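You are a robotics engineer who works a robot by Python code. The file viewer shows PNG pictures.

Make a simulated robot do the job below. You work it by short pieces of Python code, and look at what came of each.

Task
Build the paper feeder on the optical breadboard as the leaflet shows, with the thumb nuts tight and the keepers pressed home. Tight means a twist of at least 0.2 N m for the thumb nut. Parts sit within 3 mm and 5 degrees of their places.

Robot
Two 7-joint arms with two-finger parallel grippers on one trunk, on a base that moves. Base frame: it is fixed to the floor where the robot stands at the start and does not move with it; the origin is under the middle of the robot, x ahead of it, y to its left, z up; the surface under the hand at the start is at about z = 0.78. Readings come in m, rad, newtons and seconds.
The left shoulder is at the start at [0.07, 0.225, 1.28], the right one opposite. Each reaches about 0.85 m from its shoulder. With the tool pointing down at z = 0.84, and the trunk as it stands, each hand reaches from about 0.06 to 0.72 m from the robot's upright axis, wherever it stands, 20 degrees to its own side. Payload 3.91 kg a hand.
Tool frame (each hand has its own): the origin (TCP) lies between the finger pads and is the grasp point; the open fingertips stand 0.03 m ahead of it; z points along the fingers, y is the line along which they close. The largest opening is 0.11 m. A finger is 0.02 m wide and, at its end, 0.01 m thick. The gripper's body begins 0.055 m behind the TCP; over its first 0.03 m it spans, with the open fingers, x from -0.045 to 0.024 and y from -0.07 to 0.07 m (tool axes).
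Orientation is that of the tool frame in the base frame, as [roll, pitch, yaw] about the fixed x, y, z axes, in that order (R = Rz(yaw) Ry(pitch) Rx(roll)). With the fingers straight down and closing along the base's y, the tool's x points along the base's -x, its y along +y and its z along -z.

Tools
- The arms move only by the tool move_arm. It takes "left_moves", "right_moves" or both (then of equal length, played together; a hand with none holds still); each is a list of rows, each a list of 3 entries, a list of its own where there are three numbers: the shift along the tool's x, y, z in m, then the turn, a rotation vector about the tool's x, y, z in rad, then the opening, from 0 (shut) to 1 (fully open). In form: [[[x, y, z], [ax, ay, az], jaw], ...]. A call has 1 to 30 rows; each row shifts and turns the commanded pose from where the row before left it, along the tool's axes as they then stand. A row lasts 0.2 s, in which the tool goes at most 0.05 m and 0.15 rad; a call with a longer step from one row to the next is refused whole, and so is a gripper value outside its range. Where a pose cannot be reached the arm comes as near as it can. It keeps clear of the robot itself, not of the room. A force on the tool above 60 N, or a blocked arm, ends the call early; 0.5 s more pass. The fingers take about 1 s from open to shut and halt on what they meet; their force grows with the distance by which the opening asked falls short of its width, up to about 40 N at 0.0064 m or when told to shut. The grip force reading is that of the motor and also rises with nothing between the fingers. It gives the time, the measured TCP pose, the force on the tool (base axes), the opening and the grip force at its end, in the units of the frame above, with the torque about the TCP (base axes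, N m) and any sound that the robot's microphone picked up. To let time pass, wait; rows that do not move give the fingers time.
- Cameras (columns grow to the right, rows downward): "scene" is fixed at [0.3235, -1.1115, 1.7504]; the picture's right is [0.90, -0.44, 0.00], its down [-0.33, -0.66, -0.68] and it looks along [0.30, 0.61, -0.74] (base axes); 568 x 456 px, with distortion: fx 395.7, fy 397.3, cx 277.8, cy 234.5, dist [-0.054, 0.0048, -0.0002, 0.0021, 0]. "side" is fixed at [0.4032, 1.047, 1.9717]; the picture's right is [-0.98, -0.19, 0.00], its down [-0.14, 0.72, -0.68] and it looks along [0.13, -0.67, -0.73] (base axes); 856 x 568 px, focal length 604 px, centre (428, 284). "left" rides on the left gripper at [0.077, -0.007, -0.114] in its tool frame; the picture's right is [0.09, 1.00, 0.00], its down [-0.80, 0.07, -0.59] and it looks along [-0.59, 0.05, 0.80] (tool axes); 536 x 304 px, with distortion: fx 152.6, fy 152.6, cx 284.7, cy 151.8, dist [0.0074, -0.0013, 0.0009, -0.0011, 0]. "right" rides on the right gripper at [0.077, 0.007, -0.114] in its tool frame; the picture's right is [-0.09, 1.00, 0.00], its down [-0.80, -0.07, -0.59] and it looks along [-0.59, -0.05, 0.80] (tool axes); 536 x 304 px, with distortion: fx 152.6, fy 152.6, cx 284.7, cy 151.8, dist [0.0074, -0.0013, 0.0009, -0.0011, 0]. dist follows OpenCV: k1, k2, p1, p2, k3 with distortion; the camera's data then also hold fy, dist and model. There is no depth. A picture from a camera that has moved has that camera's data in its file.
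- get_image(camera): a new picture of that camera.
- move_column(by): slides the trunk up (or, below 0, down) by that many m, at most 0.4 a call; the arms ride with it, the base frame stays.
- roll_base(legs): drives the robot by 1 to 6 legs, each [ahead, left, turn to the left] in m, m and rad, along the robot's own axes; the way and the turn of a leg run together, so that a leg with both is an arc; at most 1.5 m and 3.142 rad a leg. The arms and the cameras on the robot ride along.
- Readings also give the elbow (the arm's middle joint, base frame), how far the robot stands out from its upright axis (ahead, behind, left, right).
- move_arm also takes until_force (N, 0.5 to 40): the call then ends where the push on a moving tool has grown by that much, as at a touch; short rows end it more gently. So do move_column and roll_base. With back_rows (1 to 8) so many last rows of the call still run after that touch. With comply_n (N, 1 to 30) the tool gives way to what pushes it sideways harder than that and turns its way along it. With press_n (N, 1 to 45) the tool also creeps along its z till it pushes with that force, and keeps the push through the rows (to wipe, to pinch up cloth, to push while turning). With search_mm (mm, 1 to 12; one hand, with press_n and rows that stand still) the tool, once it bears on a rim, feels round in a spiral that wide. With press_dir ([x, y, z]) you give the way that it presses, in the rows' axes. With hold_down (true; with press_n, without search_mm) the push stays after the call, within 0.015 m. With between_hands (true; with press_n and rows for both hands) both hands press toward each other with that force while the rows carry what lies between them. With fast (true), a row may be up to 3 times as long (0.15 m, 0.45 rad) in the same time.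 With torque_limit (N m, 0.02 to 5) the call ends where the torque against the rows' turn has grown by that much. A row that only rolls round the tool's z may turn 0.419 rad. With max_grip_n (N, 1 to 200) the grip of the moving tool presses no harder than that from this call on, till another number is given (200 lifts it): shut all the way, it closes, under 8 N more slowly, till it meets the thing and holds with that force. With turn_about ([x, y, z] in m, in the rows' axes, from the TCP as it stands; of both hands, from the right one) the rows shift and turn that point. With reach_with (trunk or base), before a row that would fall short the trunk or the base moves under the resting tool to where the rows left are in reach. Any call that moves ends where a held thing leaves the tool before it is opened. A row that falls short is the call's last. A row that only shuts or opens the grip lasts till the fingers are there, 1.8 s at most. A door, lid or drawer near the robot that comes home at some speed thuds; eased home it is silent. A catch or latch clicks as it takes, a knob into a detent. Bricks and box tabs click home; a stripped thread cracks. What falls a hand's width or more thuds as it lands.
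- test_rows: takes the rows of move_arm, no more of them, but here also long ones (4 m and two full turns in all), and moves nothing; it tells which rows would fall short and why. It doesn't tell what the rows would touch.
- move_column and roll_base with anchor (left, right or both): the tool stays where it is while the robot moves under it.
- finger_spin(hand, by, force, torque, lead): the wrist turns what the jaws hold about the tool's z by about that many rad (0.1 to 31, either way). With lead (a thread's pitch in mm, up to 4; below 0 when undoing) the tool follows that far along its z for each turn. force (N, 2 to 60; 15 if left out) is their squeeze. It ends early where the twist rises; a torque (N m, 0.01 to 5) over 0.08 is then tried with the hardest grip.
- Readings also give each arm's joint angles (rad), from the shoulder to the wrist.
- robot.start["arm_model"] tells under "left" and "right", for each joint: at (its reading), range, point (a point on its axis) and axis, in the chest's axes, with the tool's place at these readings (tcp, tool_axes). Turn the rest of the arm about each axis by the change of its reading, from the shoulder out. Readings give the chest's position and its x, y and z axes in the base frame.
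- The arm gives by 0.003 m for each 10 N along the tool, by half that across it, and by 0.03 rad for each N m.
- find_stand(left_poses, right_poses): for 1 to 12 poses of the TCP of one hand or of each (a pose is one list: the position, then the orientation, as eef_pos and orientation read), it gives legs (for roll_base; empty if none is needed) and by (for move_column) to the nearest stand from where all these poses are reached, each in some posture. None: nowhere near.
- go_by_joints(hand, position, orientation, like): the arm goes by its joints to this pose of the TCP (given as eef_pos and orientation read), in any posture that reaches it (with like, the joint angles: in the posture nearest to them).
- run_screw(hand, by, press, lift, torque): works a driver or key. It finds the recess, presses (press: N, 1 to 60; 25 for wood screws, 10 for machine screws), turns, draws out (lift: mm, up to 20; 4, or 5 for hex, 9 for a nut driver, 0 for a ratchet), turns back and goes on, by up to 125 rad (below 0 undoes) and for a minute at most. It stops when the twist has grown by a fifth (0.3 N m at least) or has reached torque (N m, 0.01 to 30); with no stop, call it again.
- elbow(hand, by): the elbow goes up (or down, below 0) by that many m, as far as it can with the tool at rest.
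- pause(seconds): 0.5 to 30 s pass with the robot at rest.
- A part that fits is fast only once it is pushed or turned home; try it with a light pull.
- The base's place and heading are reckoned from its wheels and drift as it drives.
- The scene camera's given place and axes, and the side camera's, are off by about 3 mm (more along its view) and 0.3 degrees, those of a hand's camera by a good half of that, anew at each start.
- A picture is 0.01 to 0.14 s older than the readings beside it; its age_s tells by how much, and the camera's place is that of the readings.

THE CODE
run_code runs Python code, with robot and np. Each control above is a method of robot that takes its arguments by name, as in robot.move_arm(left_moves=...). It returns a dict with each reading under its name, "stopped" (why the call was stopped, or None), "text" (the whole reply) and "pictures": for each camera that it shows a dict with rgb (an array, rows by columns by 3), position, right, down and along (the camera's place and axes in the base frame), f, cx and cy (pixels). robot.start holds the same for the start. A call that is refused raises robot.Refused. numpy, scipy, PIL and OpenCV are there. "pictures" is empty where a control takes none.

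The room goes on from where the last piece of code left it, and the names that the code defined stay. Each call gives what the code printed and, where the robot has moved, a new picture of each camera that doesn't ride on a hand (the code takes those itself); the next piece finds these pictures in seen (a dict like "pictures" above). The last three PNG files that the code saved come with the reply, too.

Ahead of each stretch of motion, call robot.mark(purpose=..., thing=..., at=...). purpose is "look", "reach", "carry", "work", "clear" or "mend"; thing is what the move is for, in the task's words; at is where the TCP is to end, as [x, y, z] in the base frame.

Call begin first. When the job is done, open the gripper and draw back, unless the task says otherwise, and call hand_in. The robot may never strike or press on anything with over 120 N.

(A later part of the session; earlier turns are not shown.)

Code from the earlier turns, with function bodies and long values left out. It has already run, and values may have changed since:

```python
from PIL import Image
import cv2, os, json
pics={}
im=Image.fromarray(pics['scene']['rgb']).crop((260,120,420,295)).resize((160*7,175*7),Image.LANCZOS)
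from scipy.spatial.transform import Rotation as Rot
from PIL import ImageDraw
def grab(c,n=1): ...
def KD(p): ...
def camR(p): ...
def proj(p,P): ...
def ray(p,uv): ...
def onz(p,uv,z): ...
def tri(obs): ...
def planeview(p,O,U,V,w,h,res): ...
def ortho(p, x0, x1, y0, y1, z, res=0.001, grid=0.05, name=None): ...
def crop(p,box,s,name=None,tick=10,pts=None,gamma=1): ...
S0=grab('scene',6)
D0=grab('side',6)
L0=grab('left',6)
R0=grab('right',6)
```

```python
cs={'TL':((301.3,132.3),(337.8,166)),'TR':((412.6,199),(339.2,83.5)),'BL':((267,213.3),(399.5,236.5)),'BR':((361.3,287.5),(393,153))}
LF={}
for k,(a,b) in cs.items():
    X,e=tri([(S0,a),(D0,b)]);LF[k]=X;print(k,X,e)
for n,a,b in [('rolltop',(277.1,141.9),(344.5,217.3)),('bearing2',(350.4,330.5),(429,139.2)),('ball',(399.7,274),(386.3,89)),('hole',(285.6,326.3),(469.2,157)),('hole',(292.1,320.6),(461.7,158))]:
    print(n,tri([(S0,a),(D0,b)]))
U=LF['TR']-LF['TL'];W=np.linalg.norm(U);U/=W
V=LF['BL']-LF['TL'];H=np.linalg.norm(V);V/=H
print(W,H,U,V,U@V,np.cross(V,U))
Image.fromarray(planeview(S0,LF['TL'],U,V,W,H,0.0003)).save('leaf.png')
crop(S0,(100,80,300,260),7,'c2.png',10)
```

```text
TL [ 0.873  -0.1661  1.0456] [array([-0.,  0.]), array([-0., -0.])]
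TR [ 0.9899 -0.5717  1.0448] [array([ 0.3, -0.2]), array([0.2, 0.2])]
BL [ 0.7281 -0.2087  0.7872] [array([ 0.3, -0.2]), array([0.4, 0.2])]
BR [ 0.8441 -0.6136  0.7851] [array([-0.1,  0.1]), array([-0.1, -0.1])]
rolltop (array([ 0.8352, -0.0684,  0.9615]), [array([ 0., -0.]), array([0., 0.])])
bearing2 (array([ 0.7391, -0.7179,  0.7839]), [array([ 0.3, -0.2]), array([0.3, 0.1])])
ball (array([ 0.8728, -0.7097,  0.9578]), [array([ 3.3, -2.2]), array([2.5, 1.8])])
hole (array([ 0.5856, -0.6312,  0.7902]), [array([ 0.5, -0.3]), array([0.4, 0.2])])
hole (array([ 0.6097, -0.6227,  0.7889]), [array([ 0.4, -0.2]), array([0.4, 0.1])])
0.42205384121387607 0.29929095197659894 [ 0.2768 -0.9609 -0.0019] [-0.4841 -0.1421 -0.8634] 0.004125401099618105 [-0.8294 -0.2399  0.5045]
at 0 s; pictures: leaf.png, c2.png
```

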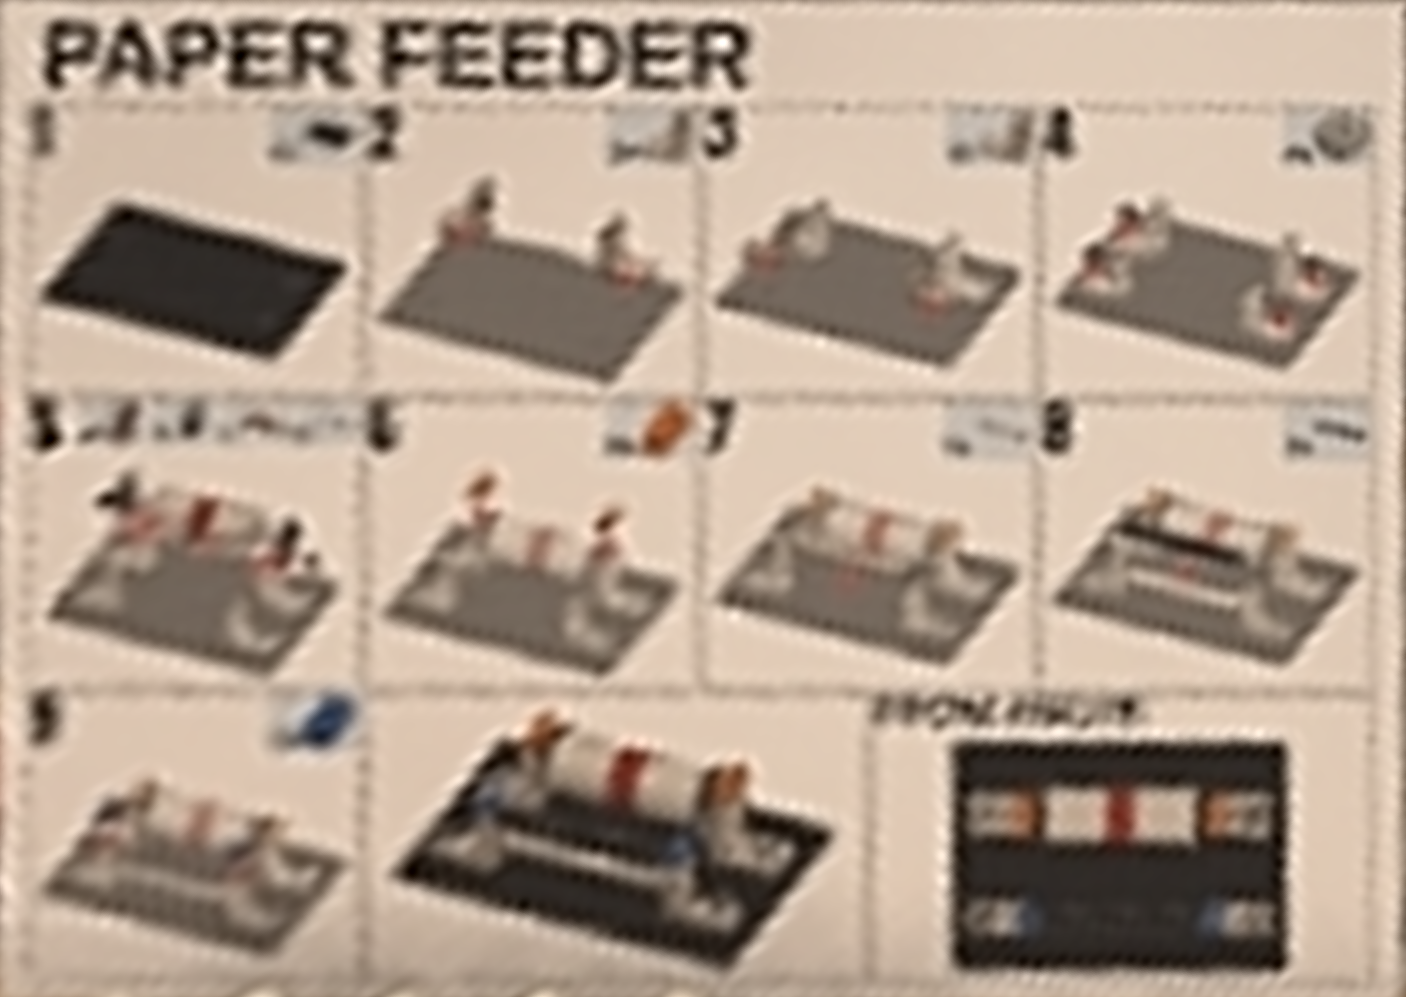

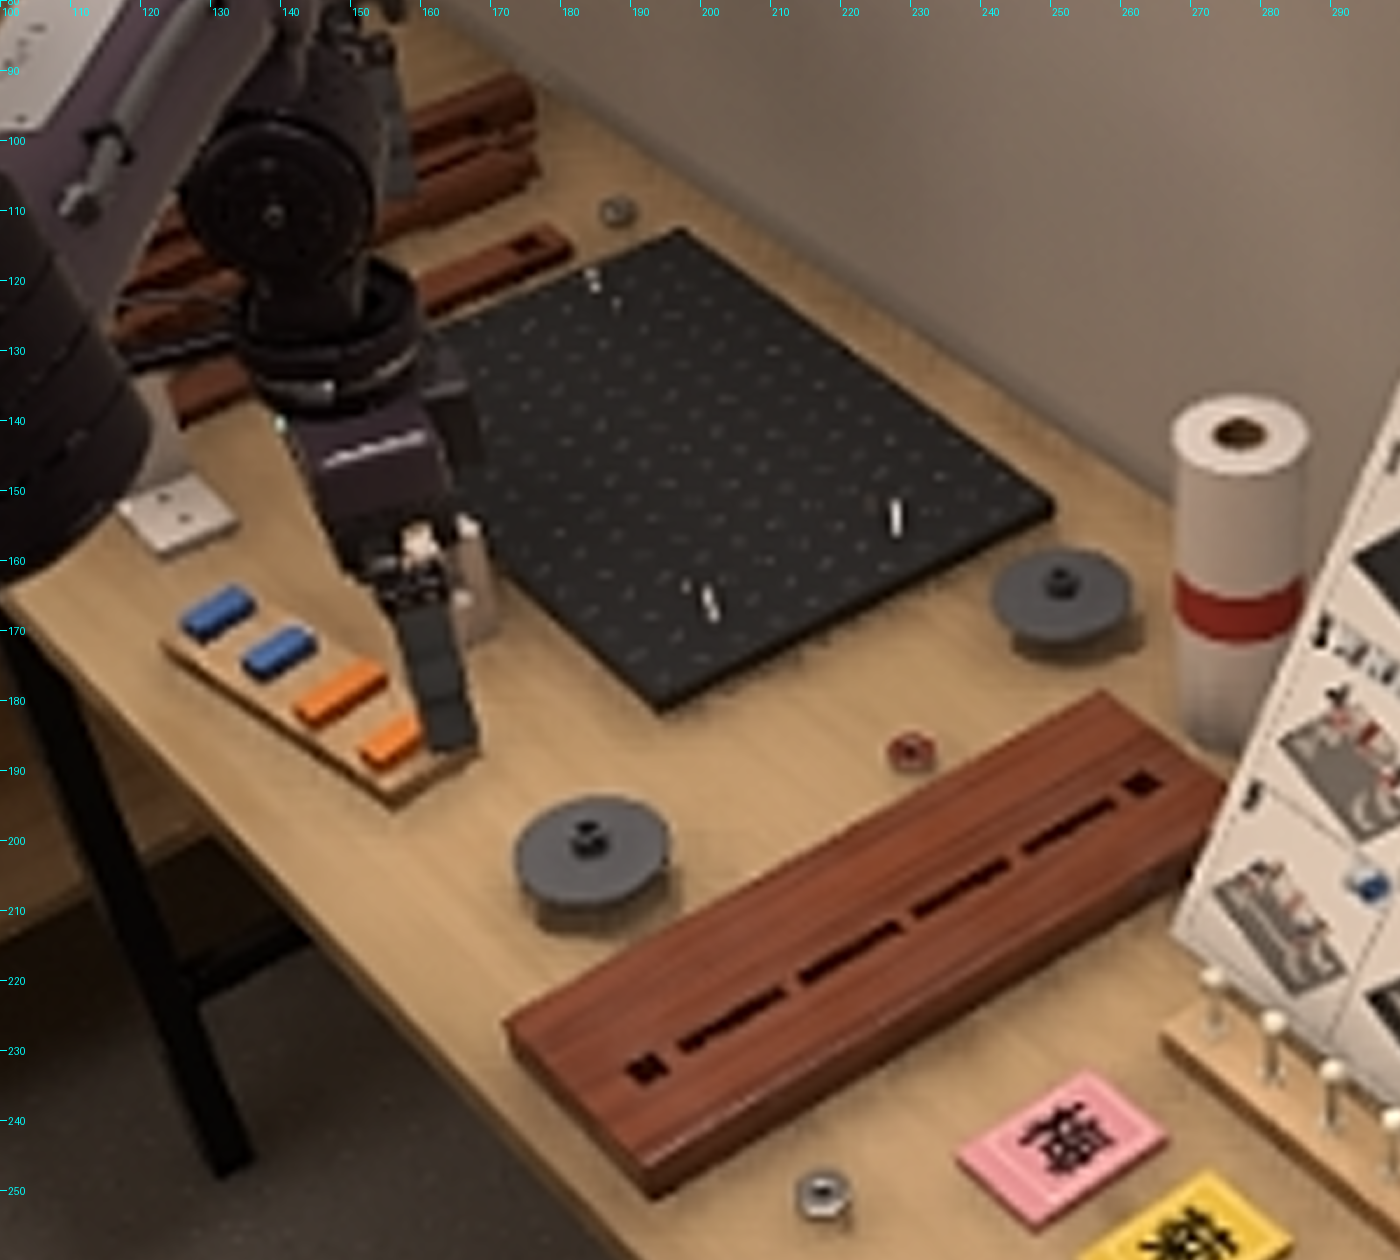

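```python
print('leg foot',onz(S0,(133,247),0.0))
crop(S0,(0,130,300,456),4,'c1.png',20,gamma=0.5)
crop(D0,(440,60,856,568),2,'c2.png',20,gamma=0.6)
crop(R0,(0,0,536,200),3,'c3.png',20,gamma=0.6)
```

```text
leg foot [0.2265 0.6238 0.    ]
at 0 s; pictures: c1.png, c2.png, c3.png
```

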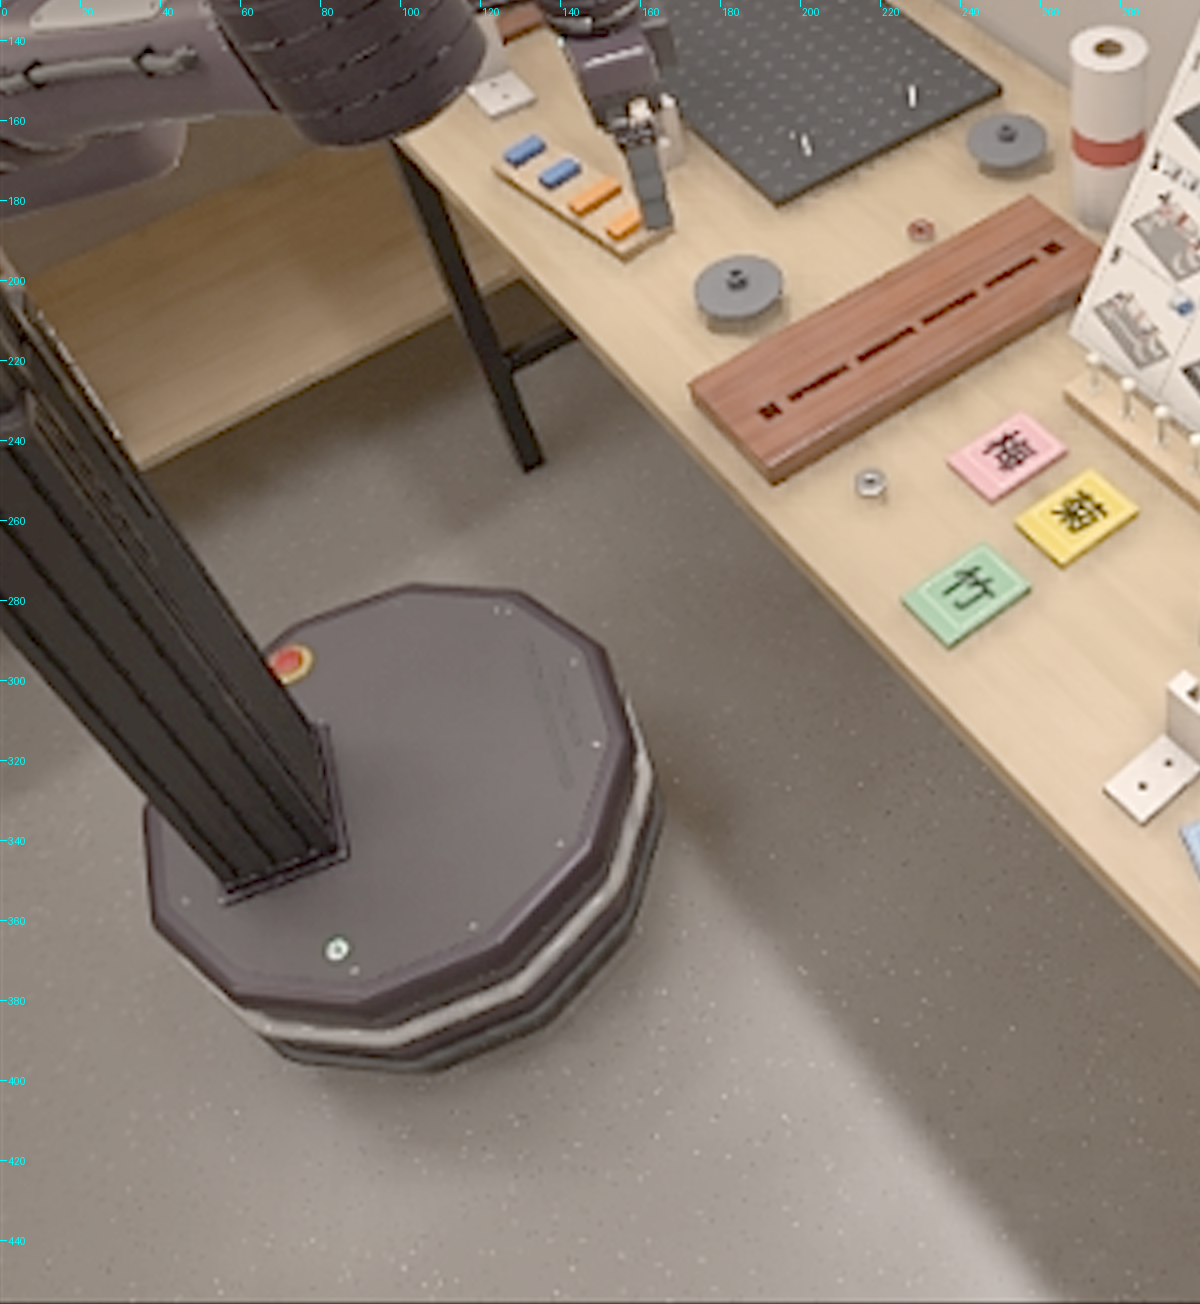

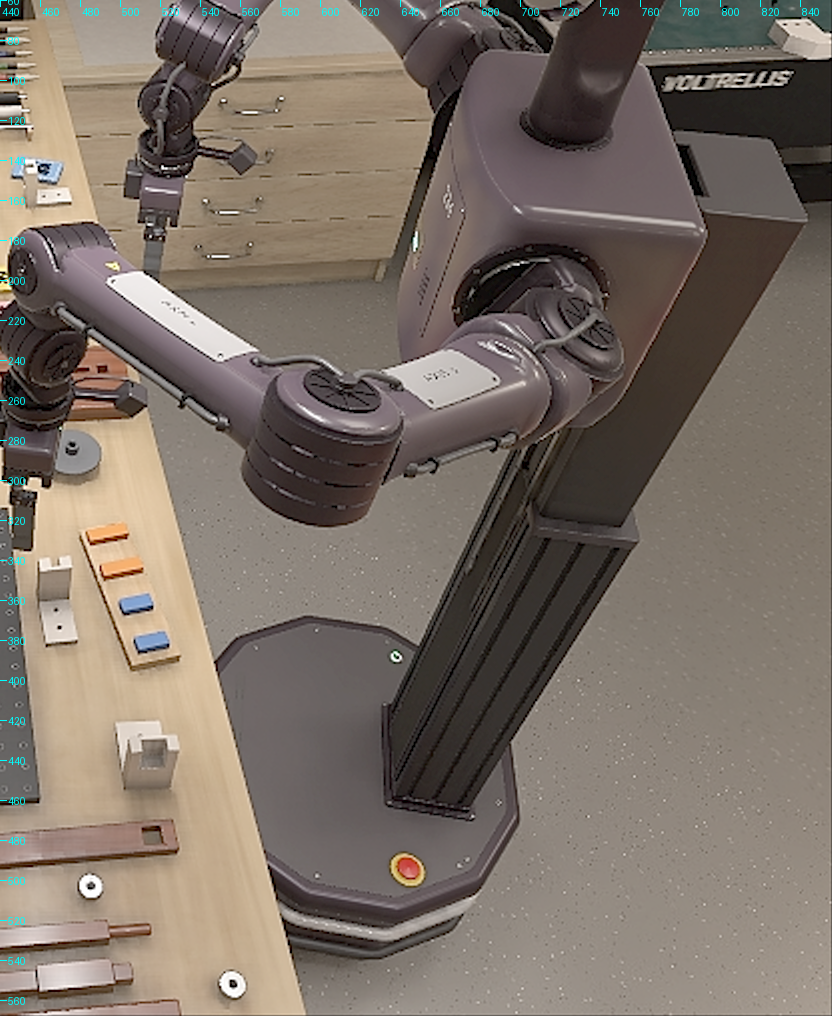

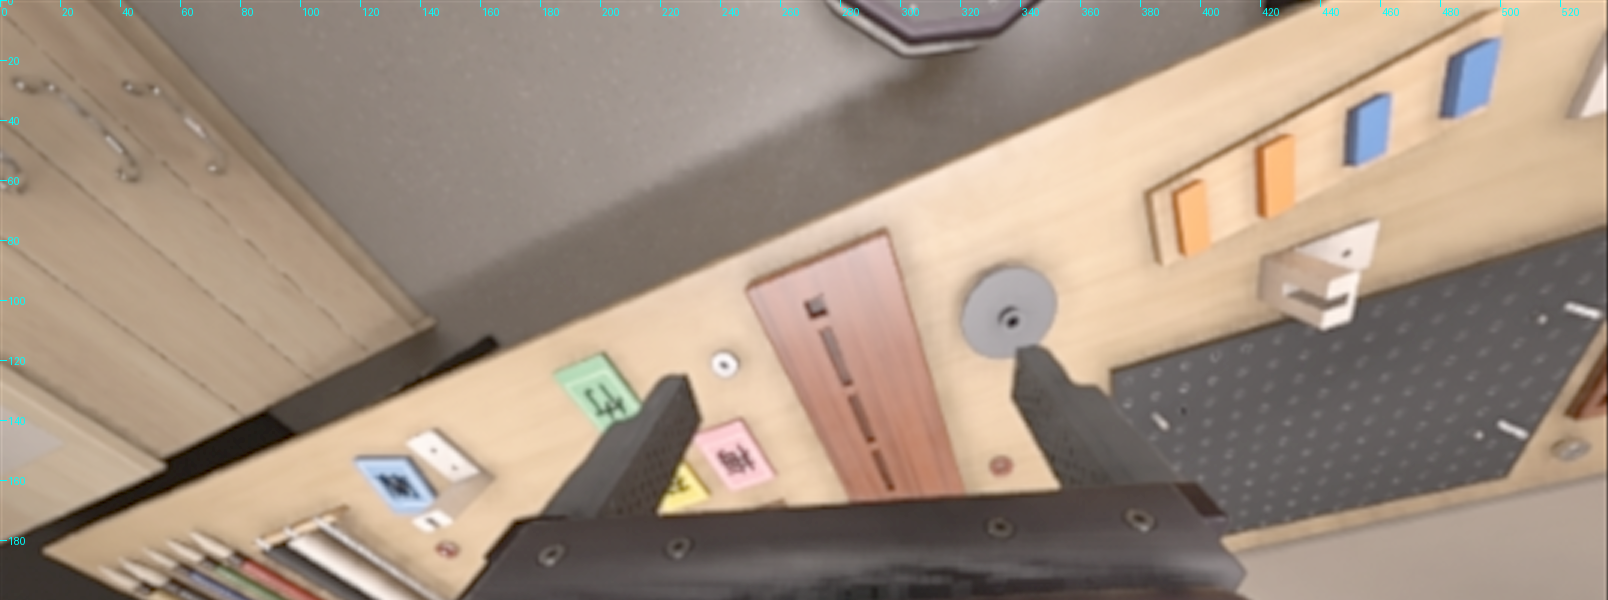

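```python
from scipy.optimize import least_squares
from scipy import ndimage as ndi
print('leg2',onz(R0,(165,113),0.0))
def Rz(t): return np.array([[np.cos(t),-np.sin(t),0],[np.sin(t),np.cos(t),0],[0,0,1]])
# board frame: u ahead, v left, origin = centre of the top face
GRID=np.array([[(i-5)*0.025,(j-7.5)*0.025,0] for i in range(11) for j in range(16)])
def B2W(b,P): return np.asarray(P,float)@Rz(b[3]).T+b[:3]
c4=np.array([[0.125,-0.1875,0],[-0.125,-0.1875,0],[0.125,0.1875,0],[-0.125,0.1875,0]])
uv4=np.array([[340.2,322.3],[439.4,317.3],[334.6,461],[453.6,453.6]])
r=least_squares(lambda b:(proj(D0,B2W(b,c4))-uv4).ravel(),[0.635,0.3,0.79,0.25]);b=r.x;print(b,r.fun)
def refine_pts(p,uv,sig=1.3,win=3,sgn=1):
    g=ndi.gaussian_filter(p['rgb'].astype(float).mean(2),sig)*sgn; out=[]
    for u,v in uv:
        if not np.isfinite(u) or u<5 or v<5 or u>g.shape[1]-6 or v>g.shape[0]-6: out.append([np.nan]*2);continue
        cu,cv_=u,v
        for it in range(4):
            jj,ii=np.meshgrid(np.arange(-win,win+.1,.5),np.arange(-win,win+.1,.5))
            w=ndi.map_coordinates(g,[cv_+ii,cu+jj],order=1); m=(jj**2+ii**2<=win**2)
            w=np.clip(w-np.percentile(w[m],35),0,None)*m
            if w.sum()<1e-6: break
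            cu+=(w*jj).sum()/w.sum();cv_+=(w*ii).sum()/w.sum()
        out.append([cu,cv_])
    return np.array(out)
uv=refine_pts(D0,proj(D0,B2W(b,GRID)))
r=least_squares(lambda b:(proj(D0,B2W(b,GRID))-uv).ravel(),b,loss='cauchy',f_scale=0.3);bD=r.x;print('side',bD,np.median(abs(r.fun)))
crop(L0,(195,55,385,180),8,'c1.png',10,pts=proj(L0,B2W(bD,GRID)),gamma=0.6)
crop(R0,(360,65,536,190),8,'c2.png',10,pts=proj(R0,B2W(bD,GRID)),gamma=0.6)
crop(S0,(155,105,260,190),10,'c3.png',10,pts=proj(S0,B2W(bD,GRID)),gamma=0.6)
```

```text
leg2 [ 0.7313 -1.1694  0.    ]
[0.634  0.2898 0.7968 0.2577] [ 0.0277  0.099   0.0134 -0.0364 -0.0808 -0.0202  0.0471 -0.0324]
side [0.6343 0.2904 0.7977 0.2575] 0.20191624530141894
at 0 s; pictures: c1.png, c2.png, c3.png
```

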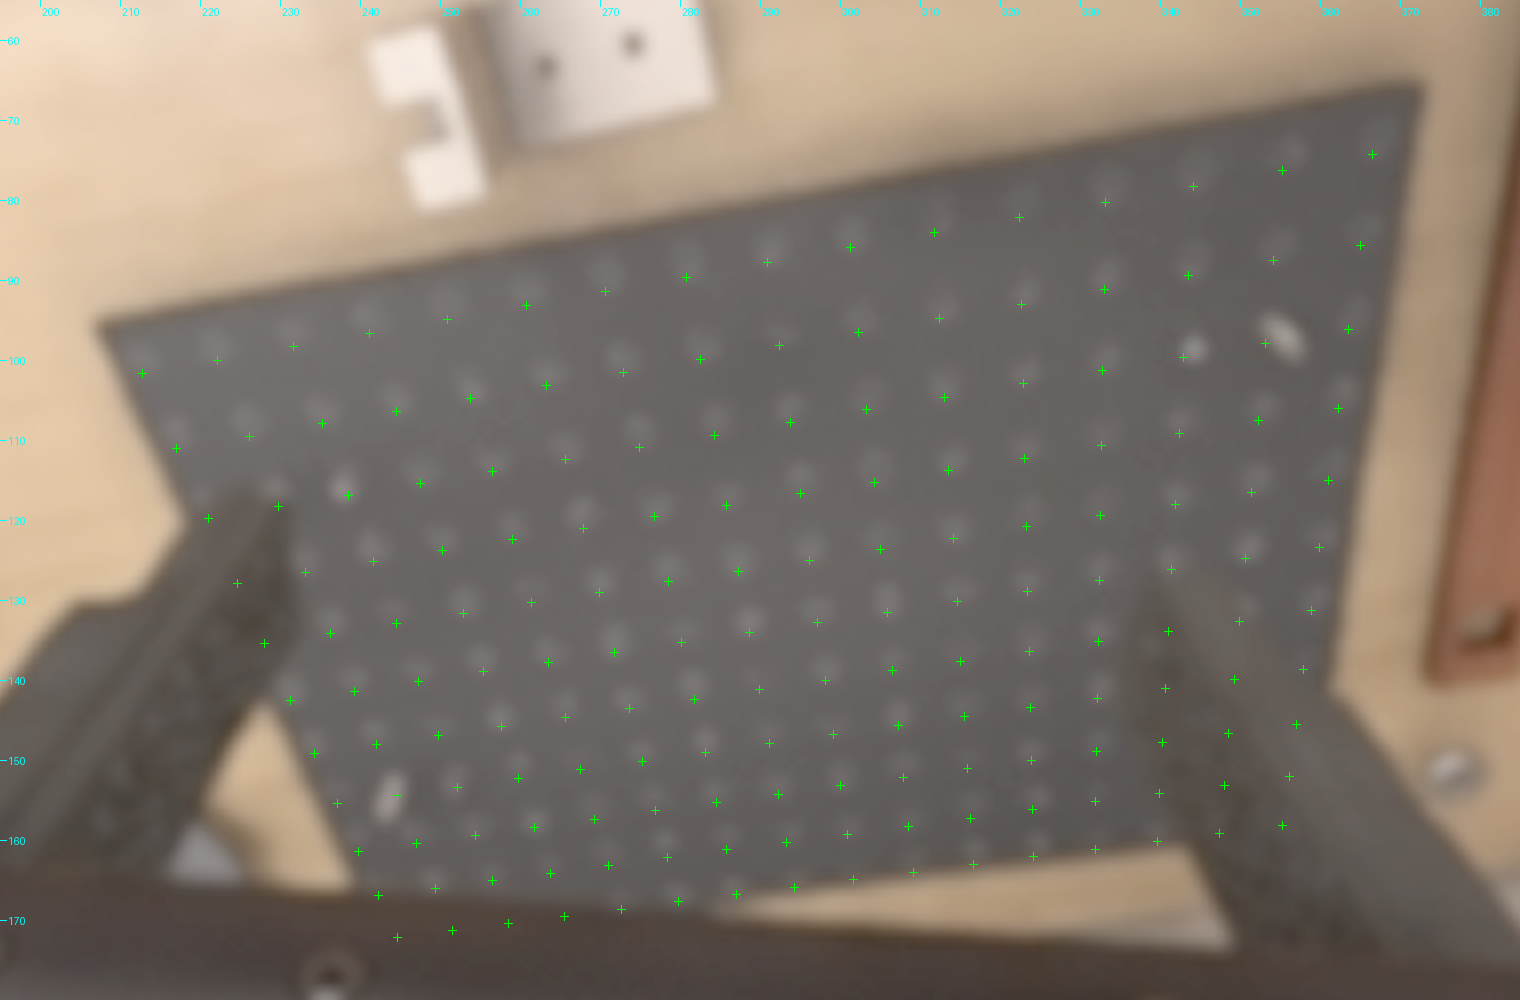

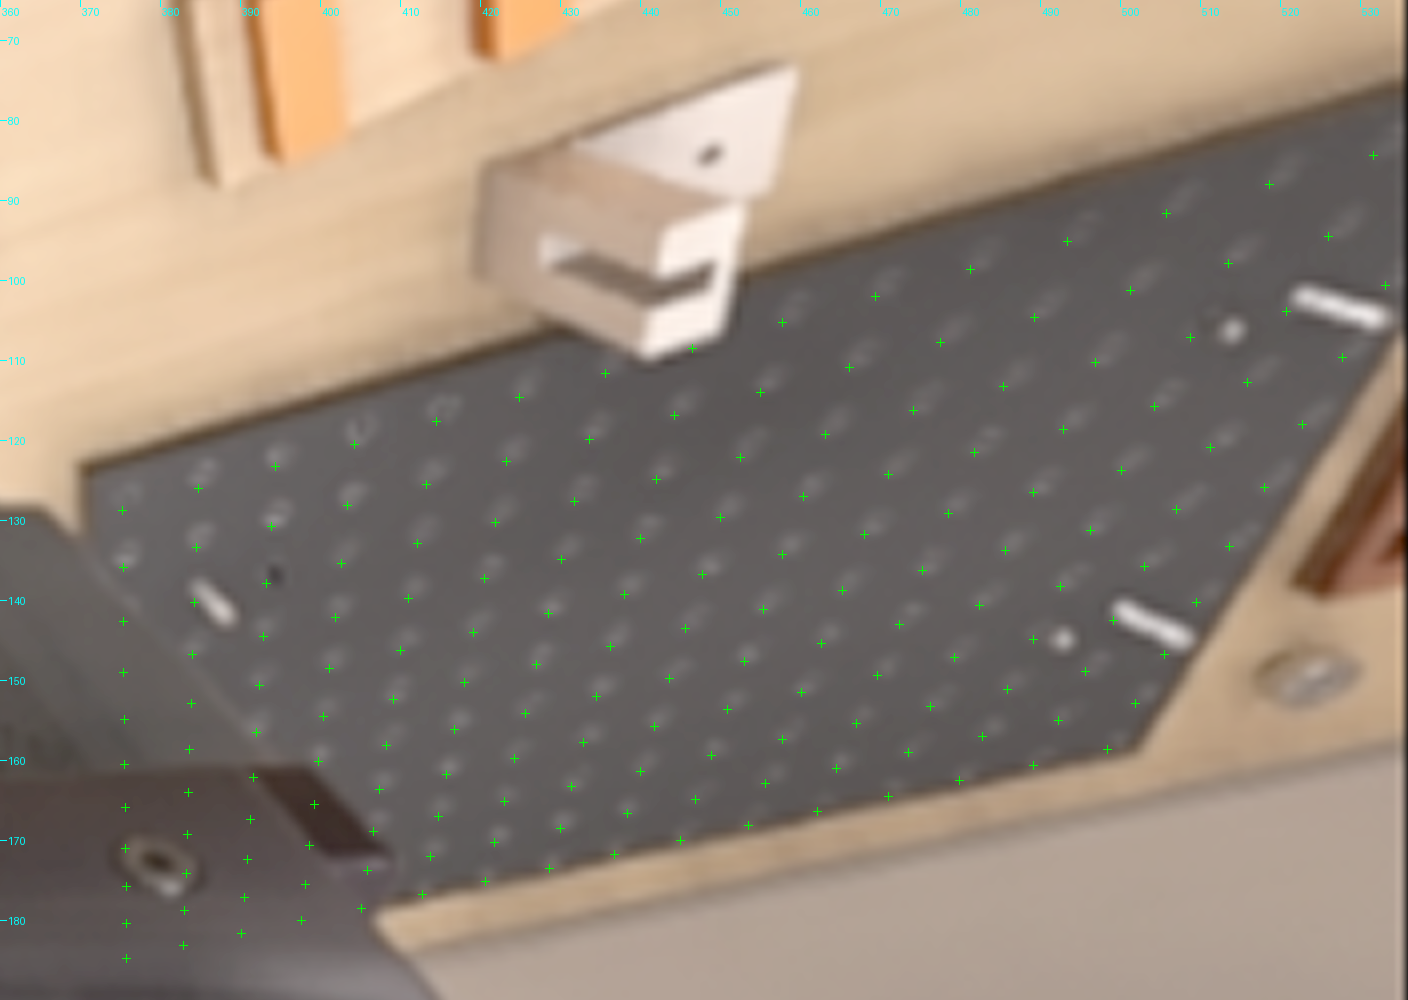

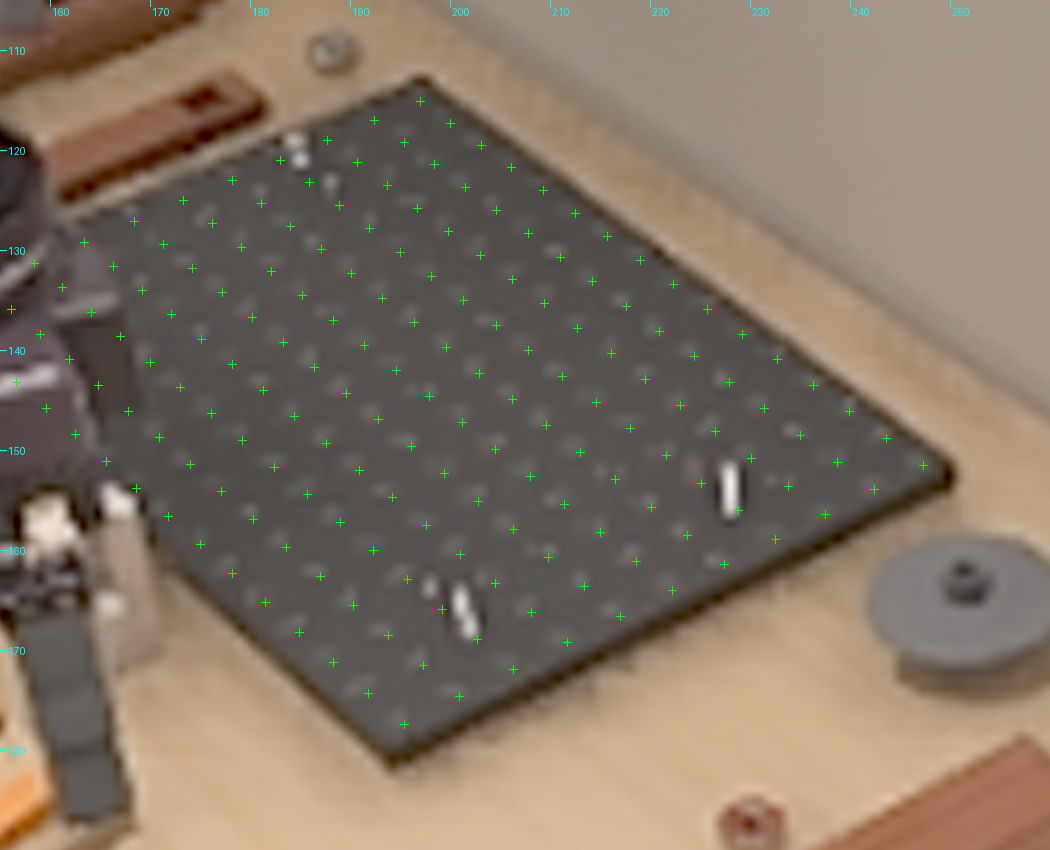

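```python
ST=dict(robot.start)
AM=robot.start['arm_model']
def upd(r):
    global ST
    for k,v in r.items():
        if k!='pictures': ST[k]=v
    return r
def pose(h):
    return np.array(ST[h+'_eef_pos'],float),Rot.from_euler('xyz',ST[h+'_orientation']).as_matrix()
def fk(h,q):
    m=AM[h];R=np.eye(3);t=np.zeros(3);pts=[];axs=[]
    for i in range(7):
        a=np.array(m['axis'][i]);a/=np.linalg.norm(a);p=np.array(m['point'][i])
        pts.append(R@p+t);axs.append(R@a)
        Ri=Rot.from_rotvec(a*(q[i]-m['at'][i])).as_matrix()
        t=R@(p-Ri@p)+t;R=R@Ri
    return R@np.array(m['tcp'])+t,R@np.array(m['tool_axes']).T,np.array(pts),np.array(axs)
def ik(h,p,R,q0,chest,w=0.003):
    cp,cR=chest; pl=cR.T@(p-cp);Rl=cR.T@R
    rg=np.array(AM[h]['range']);q0=np.clip(q0,rg[:,0]+1e-3,rg[:,1]-1e-3)
    def f(q):
        a,b,_,_=fk(h,q); return np.r_[a-pl,0.2*Rot.from_matrix(b@Rl.T).as_rotvec(),w*(q-q0)]
    r=least_squares(f,q0,bounds=(rg[:,0],rg[:,1]),max_nfev=60)
    return r.x,np.linalg.norm(r.fun[:6])
YAW=0.2575
def Rdown(cam,pitch=0.0):
    # fingers down; tool x (camera side) points to world yaw 'cam'; pitch>0 swings the fingers away from the camera side
    x=np.array([np.cos(cam),np.sin(cam),0]);z=np.array([0,0,-1.]);y=np.cross(z,x)
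    R=np.c_[x,y,z]; return R@Rot.from_rotvec([0,-pitch,0]).as_matrix()
def AB(a,b,z): return Rz(YAW)@np.array([a,b,z])
def ab(P): return np.asarray(P)@Rz(YAW)
print(ab(bD[:3]))
def check(stand,dz,items):
    chest=(AB(stand[0],stand[1],1.28+dz),Rz(YAW+stand[2]))
    for n,h,P,cam,j7 in items:
        q0=np.array([1.5,0.6,-1.5,1.3,-1.2,0.4,j7])
        q,e=ik(h,np.array(P),Rdown(YAW+cam),q0,chest); print(f'{n:10s}{h:6s} err {e*1000:5.1f}',np.round(q,2))
pi=np.pi
items=[('wide2','right',[0.715,-0.55,0.87],-pi/2,0),('narrow2','right',[0.63,-0.615,0.87],pi,1.5),('nut4','right',[0.513,-0.295,0.815],-pi/2,0),
('farR','right',AB(0.737,0.005,0.9),-pi/2,0),('farRnut','right',AB(0.737,-0.04,0.84),-pi/2,0),('bearing2','right',[0.739,-0.718,0.81],-pi/2,0),('shaft','right',[0.79,-0.79,0.83],pi,1.5),('black','right',[0.81,-0.89,0.83],pi,1.5),
('wide1','left',[0.345,0.41,0.87],-pi/2,-2.5),('wide1','left',[0.345,0.41,0.87],-pi/2,2.5),('narrow1','left',[0.475,0.18,0.87],pi/2,0),('farL','left',AB(0.737,0.235,0.9),pi/2,0),('nut1','left',[0.69,0.575,0.815],pi/2,0),('nut2','left',[0.387,0.535,0.815],pi/2,0),('nut3','left',[0.245,0.6,0.815],pi/2,0)]
for st in [(0.2,-0.2,0),(0.25,-0.2,0)]:
    print(st);check(st,-0.05,items)
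```

```text
[0.6873 0.1193 0.7977]
(0.2, -0.2, 0)
wide2     right  err   0.1 [ 1.34  1.58 -1.66  1.68 -1.25 -0.03  0.1 ]
narrow2   right  err   0.1 [ 1.28  1.88 -1.7   1.81 -1.16 -0.01  1.49]
nut4      right  err   0.2 [ 1.13  1.16 -1.86  2.38 -1.18 -0.61  1.13]
farR      right  err  46.1 [ 1.42 -0.4  -1.59  0.59 -1.3  -0.11  0.97]
farRnut   right  err  21.6 [ 0.93 -0.4  -0.56  0.54 -1.02 -1.29  0.09]
bearing2  right  err   0.0 [ 1.22  1.39 -1.81  0.93 -1.05  0.28 -0.38]
shaft     right  err   0.7 [ 1.19  1.   -2.57  0.22 -0.55  1.08  1.56]
black     right  err  56.2 [ 0.98  1.07 -2.57  0.08 -0.06  1.04  1.92]
wide1     left   err   0.4 [ 0.61  1.96 -1.26  2.03 -0.89  0.04 -3.  ]
wide1     left   err   8.6 [ 2.04  2.1  -2.16  1.94 -1.47 -0.26  3.  ]
narrow1   left   err   0.1 [ 1.33  1.23 -1.71  2.28 -1.34 -0.3   1.02]
farL      left   err   0.0 [ 1.52  0.94 -1.73  1.11 -1.38  0.06  0.17]
nut1      left   err  33.8 [ 1.27  0.53 -2.57  0.14 -0.63  0.93  0.33]
nut2      left   err   0.1 [ 1.22  1.58 -1.77  1.35 -1.04  0.12 -0.2 ]
nut3      left   err   0.1 [ 1.14  1.72 -1.89  1.14 -0.9   0.34 -0.47]
(0.25, -0.2, 0)
wide2     right  err   0.1 [ 1.31  1.74 -1.67  1.83 -1.21 -0.05  0.08]
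narrow2   right  err   0.1 [ 1.25  2.03 -1.73  1.91 -1.1  -0.01  1.43]
nut4      right  err   0.2 [ 1.05  1.22 -1.93  2.48 -1.12 -0.75  1.11]
farR      right  err  30.1 [ 1.41 -0.4  -1.58  0.71 -1.37 -0.13  1.09]
farRnut   right  err  10.4 [ 1.16 -0.4  -1.24  0.51 -1.4  -0.6   0.78]
bearing2  right  err   0.0 [ 1.19  1.55 -1.81  1.11 -1.    0.25 -0.37]
shaft     right  err   0.3 [ 1.28  1.16 -2.3   0.4  -0.9   0.81  1.15]
black     right  err  41.9 [ 0.95  1.14 -2.56  0.12 -0.01  1.07  1.92]
wide1     left   err   0.4 [ 0.37  2.12 -1.28  2.13 -0.62  0.07 -3.  ]
wide1     left   err   0.5 [ 1.74  2.19 -2.    2.05 -1.36 -0.22  3.  ]
narrow1   left   err   0.1 [ 1.29  1.33 -1.74  2.43 -1.32 -0.38  1.06]
farL      left   err   0.0 [ 1.48  1.13 -1.67  1.38 -1.39 -0.    0.26]
nut1      left   err   7.7 [ 1.28  0.57 -2.57  0.18 -0.75  0.97  0.22]
nut2      left   err   0.1 [ 1.2   1.72 -1.81  1.48 -0.98  0.11 -0.22]
nut3      left   err   0.1 [ 1.13  1.83 -1.95  1.22 -0.83  0.36 -0.5 ]
at 0 s; pictures: none, as the robot has not moved
```

```python
items+= [('nearR','right',AB(0.612,0.005,0.9),-pi/2,0),('keeper','right',[0.425,0.09,0.83],-pi/2,0),('roll','right',[0.835,-0.068,0.96],-pi/2,0),('flange1','right',[0.79,0.047,0.82],-pi/2,0),('flange1','left',[0.79,0.047,0.82],pi/2,0)]
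for st in [(0.22,-0.1,0),(0.22,-0.05,0)]:
    print(st);check(st,0.0,items)
```

```text
(0.22, -0.1, 0)
wide2     right  err   0.1 [ 1.25  1.53 -1.76  1.31 -1.08  0.11 -0.19]
narrow2   right  err   0.1 [ 1.19  1.76 -1.82  1.39 -0.97  0.17  1.25]
nut4      right  err   0.1 [ 1.02  1.52 -1.97  2.24 -0.76 -0.55  0.49]
farR      right  err   0.2 [ 1.38 -0.34 -1.75  0.58 -1.36 -0.01  0.93]
farRnut   right  err   0.1 [ 1.26 -0.19 -1.73  0.67 -1.27 -0.11  0.87]
bearing2  right  err   7.4 [ 0.82  1.02 -2.45  0.13 -0.05  1.05  0.37]
shaft     right  err  63.6 [ 0.88  1.06 -2.52  0.12 -0.01  0.94  1.97]
black     right  err 132.5 [ 0.84  1.11 -2.47  0.12 -0.    0.77  1.92]
wide1     left   err   0.1 [ 1.13  1.82 -1.83  2.21 -0.93 -0.29 -2.87]
wide1     left   err  19.0 [ 2.26  2.42 -2.46  2.15 -1.47 -0.6   3.  ]
narrow1   left   err   0.2 [ 1.22  0.83 -1.79  2.19 -1.31 -0.47  1.33]
farL      left   err   0.1 [ 1.4   0.89 -1.7   1.35 -1.3  -0.05  0.46]
nut1      left   err   2.8 [ 1.23  0.41 -2.57  0.21 -0.69  0.89  0.43]
nut2      left   err   0.1 [ 1.14  1.58 -1.86  1.66 -0.85 -0.05  0.06]
nut3      left   err   0.1 [ 1.1   1.82 -2.02  1.55 -0.67  0.13 -0.24]
nearR     right  err   0.1 [ 1.34 -0.11 -1.7   1.31 -1.41 -0.19  1.42]
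keeper    right  err   0.2 [ 1.08 -0.08 -1.85  1.72 -1.41 -0.52  1.82]
roll      right  err   0.1 [ 1.52  0.47 -1.69  1.17 -1.43  0.02  0.7 ]
flange1   right  err   0.1 [ 1.25  0.07 -1.73  0.76 -1.22 -0.09  0.7 ]
flange1   left   err   1.6 [ 1.34 -0.4  -2.45  0.45 -0.95  0.56  1.14]
(0.22, -0.05, 0)
wide2     right  err   0.0 [ 1.25  1.46 -1.78  1.06 -1.08  0.21 -0.33]
narrow2   right  err   0.1 [ 1.17  1.66 -1.83  1.13 -0.98  0.29  1.13]
nut4      right  err   0.1 [ 1.04  1.65 -1.98  2.18 -0.72 -0.44  0.32]
farR      right  err   0.1 [ 1.38 -0.11 -1.7   0.88 -1.37 -0.07  0.99]
farRnut   right  err   0.1 [ 1.27  0.   -1.71  0.9  -1.28 -0.15  0.9 ]
bearing2  right  err  39.5 [ 0.8   1.05 -2.43  0.12 -0.01  0.97  0.38]
shaft     right  err  97.6 [ 0.87  1.09 -2.5   0.12 -0.    0.85  1.95]
black     right  err 169.0 [ 0.82  1.13 -2.45  0.12 -0.    0.7   1.9 ]
wide1     left   err   0.1 [ 1.13  1.73 -1.85  2.3  -0.96 -0.39 -2.7 ]
wide1     left   err  28.7 [ 2.3   2.57 -2.54  2.26 -1.47 -0.74  3.  ]
narrow1   left   err   0.2 [ 1.23  0.62 -1.79  2.13 -1.35 -0.46  1.48]
farL      left   err   0.1 [ 1.39  0.81 -1.69  1.39 -1.31 -0.07  0.58]
nut1      left   err   0.5 [ 1.3   0.42 -2.31  0.37 -0.92  0.63  0.27]
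nut2      left   err   0.1 [ 1.13  1.56 -1.86  1.79 -0.86 -0.15  0.17]
nut3      left   err   0.1 [ 1.09  1.86 -2.01  1.73 -0.66  0.01 -0.16]
nearR     right  err   0.1 [ 1.34  0.06 -1.7   1.49 -1.41 -0.21  1.43]
keeper    right  err   0.2 [ 1.08  0.09 -1.86  1.87 -1.4  -0.56  1.81]
roll      right  err   0.0 [ 1.52  0.58 -1.69  1.19 -1.42  0.02  0.61]
flange1   right  err   0.1 [ 1.25  0.22 -1.72  0.89 -1.21 -0.1   0.67]
flange1   left   err  23.0 [ 1.36 -0.4  -2.35  0.53 -0.9   0.44  1.19]
at 0 s; pictures: none, as the robot has not moved
```

```python
def adj(p,d):
    q=dict(p);R=camR(p);R2=Rot.from_rotvec(d[3:]).as_matrix()@R
    q['position']=np.array(p['position'])+d[:3]@R; q['right'],q['down'],q['along']=R2; return q
SPECIAL=[i for i,g in enumerate(GRID) if abs(g[1])>0.13 and abs(g[1])<0.17 and (abs(g[0]-0.05)<1e-6 or abs(g[0]+0.075)<1e-6)]
GOK=np.array([i not in SPECIAL for i in range(len(GRID))])
def gridscore(p,b,sig=1.0):
    g=p.get('_dog')
    if g is None:
        gr=p['rgb'].astype(float).mean(2); g=ndi.gaussian_filter(gr,sig)-ndi.median_filter(gr,9); g=np.clip(g,-3,12)*(ndi.maximum_filter(gr,5)<110); p['_dog']=g
    uv=np.nan_to_num(proj(p,B2W(b,GRID[GOK])),nan=-50)
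    return ndi.map_coordinates(g,[uv[:,1],uv[:,0]],order=1).sum()
from scipy.optimize import minimize
def gridfit0(p,b,rng=0.011,step=0.002):
    best=max(((gridscore(p,b+[dx,dy,0,0]),dx,dy) for dx in np.arange(-rng,rng+1e-6,step) for dy in np.arange(-rng,rng+1e-6,step)))
    b1=b+[best[1],best[2],0,0]
    r=minimize(lambda x:-gridscore(p,b1+x*[1e-3,1e-3,1e-3,3e-3]),np.zeros(4),method='Powell'); return b1+r.x*[1e-3,1e-3,1e-3,3e-3]
def gridobs(p,b,win=2.5,sig=1.0,tol=1.0):
    pr=proj(p,B2W(b,GRID));uv=refine_pts(p,pr,sig,win)
    gr=p['rgb'].astype(float).mean(2);mx=ndi.maximum_filter(gr,int(2*win+2))
    ok=np.isfinite(uv[:,0])&GOK
    for i in np.where(ok)[0]:
        u,v=int(round(pr[i,0])),int(round(pr[i,1]))
        if mx[v,u]>115 or p['_dog'][v,u]<1.2 or np.linalg.norm(uv[i]-pr[i])>tol: ok[i]=False
    return GRID[ok],uv[ok]
OB={}
for n,p in [('L',L0),('R',R0),('S',S0),('D',D0)]:
    b=gridfit0(p,bD); OB[n]=gridobs(p,b,win=2.0 if n=='S' else 3); print(n,b,len(OB[n][0]),np.abs(proj(p,B2W(b,OB[n][0]))-OB[n][1]).mean())
crop(L0,(20,0,460,160),4,'c1.png',20)
crop(R0,(110,50,370,200),6,'c2.png',10)
```

```text
L [0.6303 0.2902 0.7965 0.2543] 118 0.2241620565222919
R [0.6297 0.2901 0.7978 0.2546] 115 0.17121631401987727
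S [0.6313 0.2864 0.8049 0.2545] 117 0.20430885356519243
D [0.6302 0.2884 0.7961 0.2528] 2 0.6034300472814635
at 0 s; pictures: c1.png, c2.png
```

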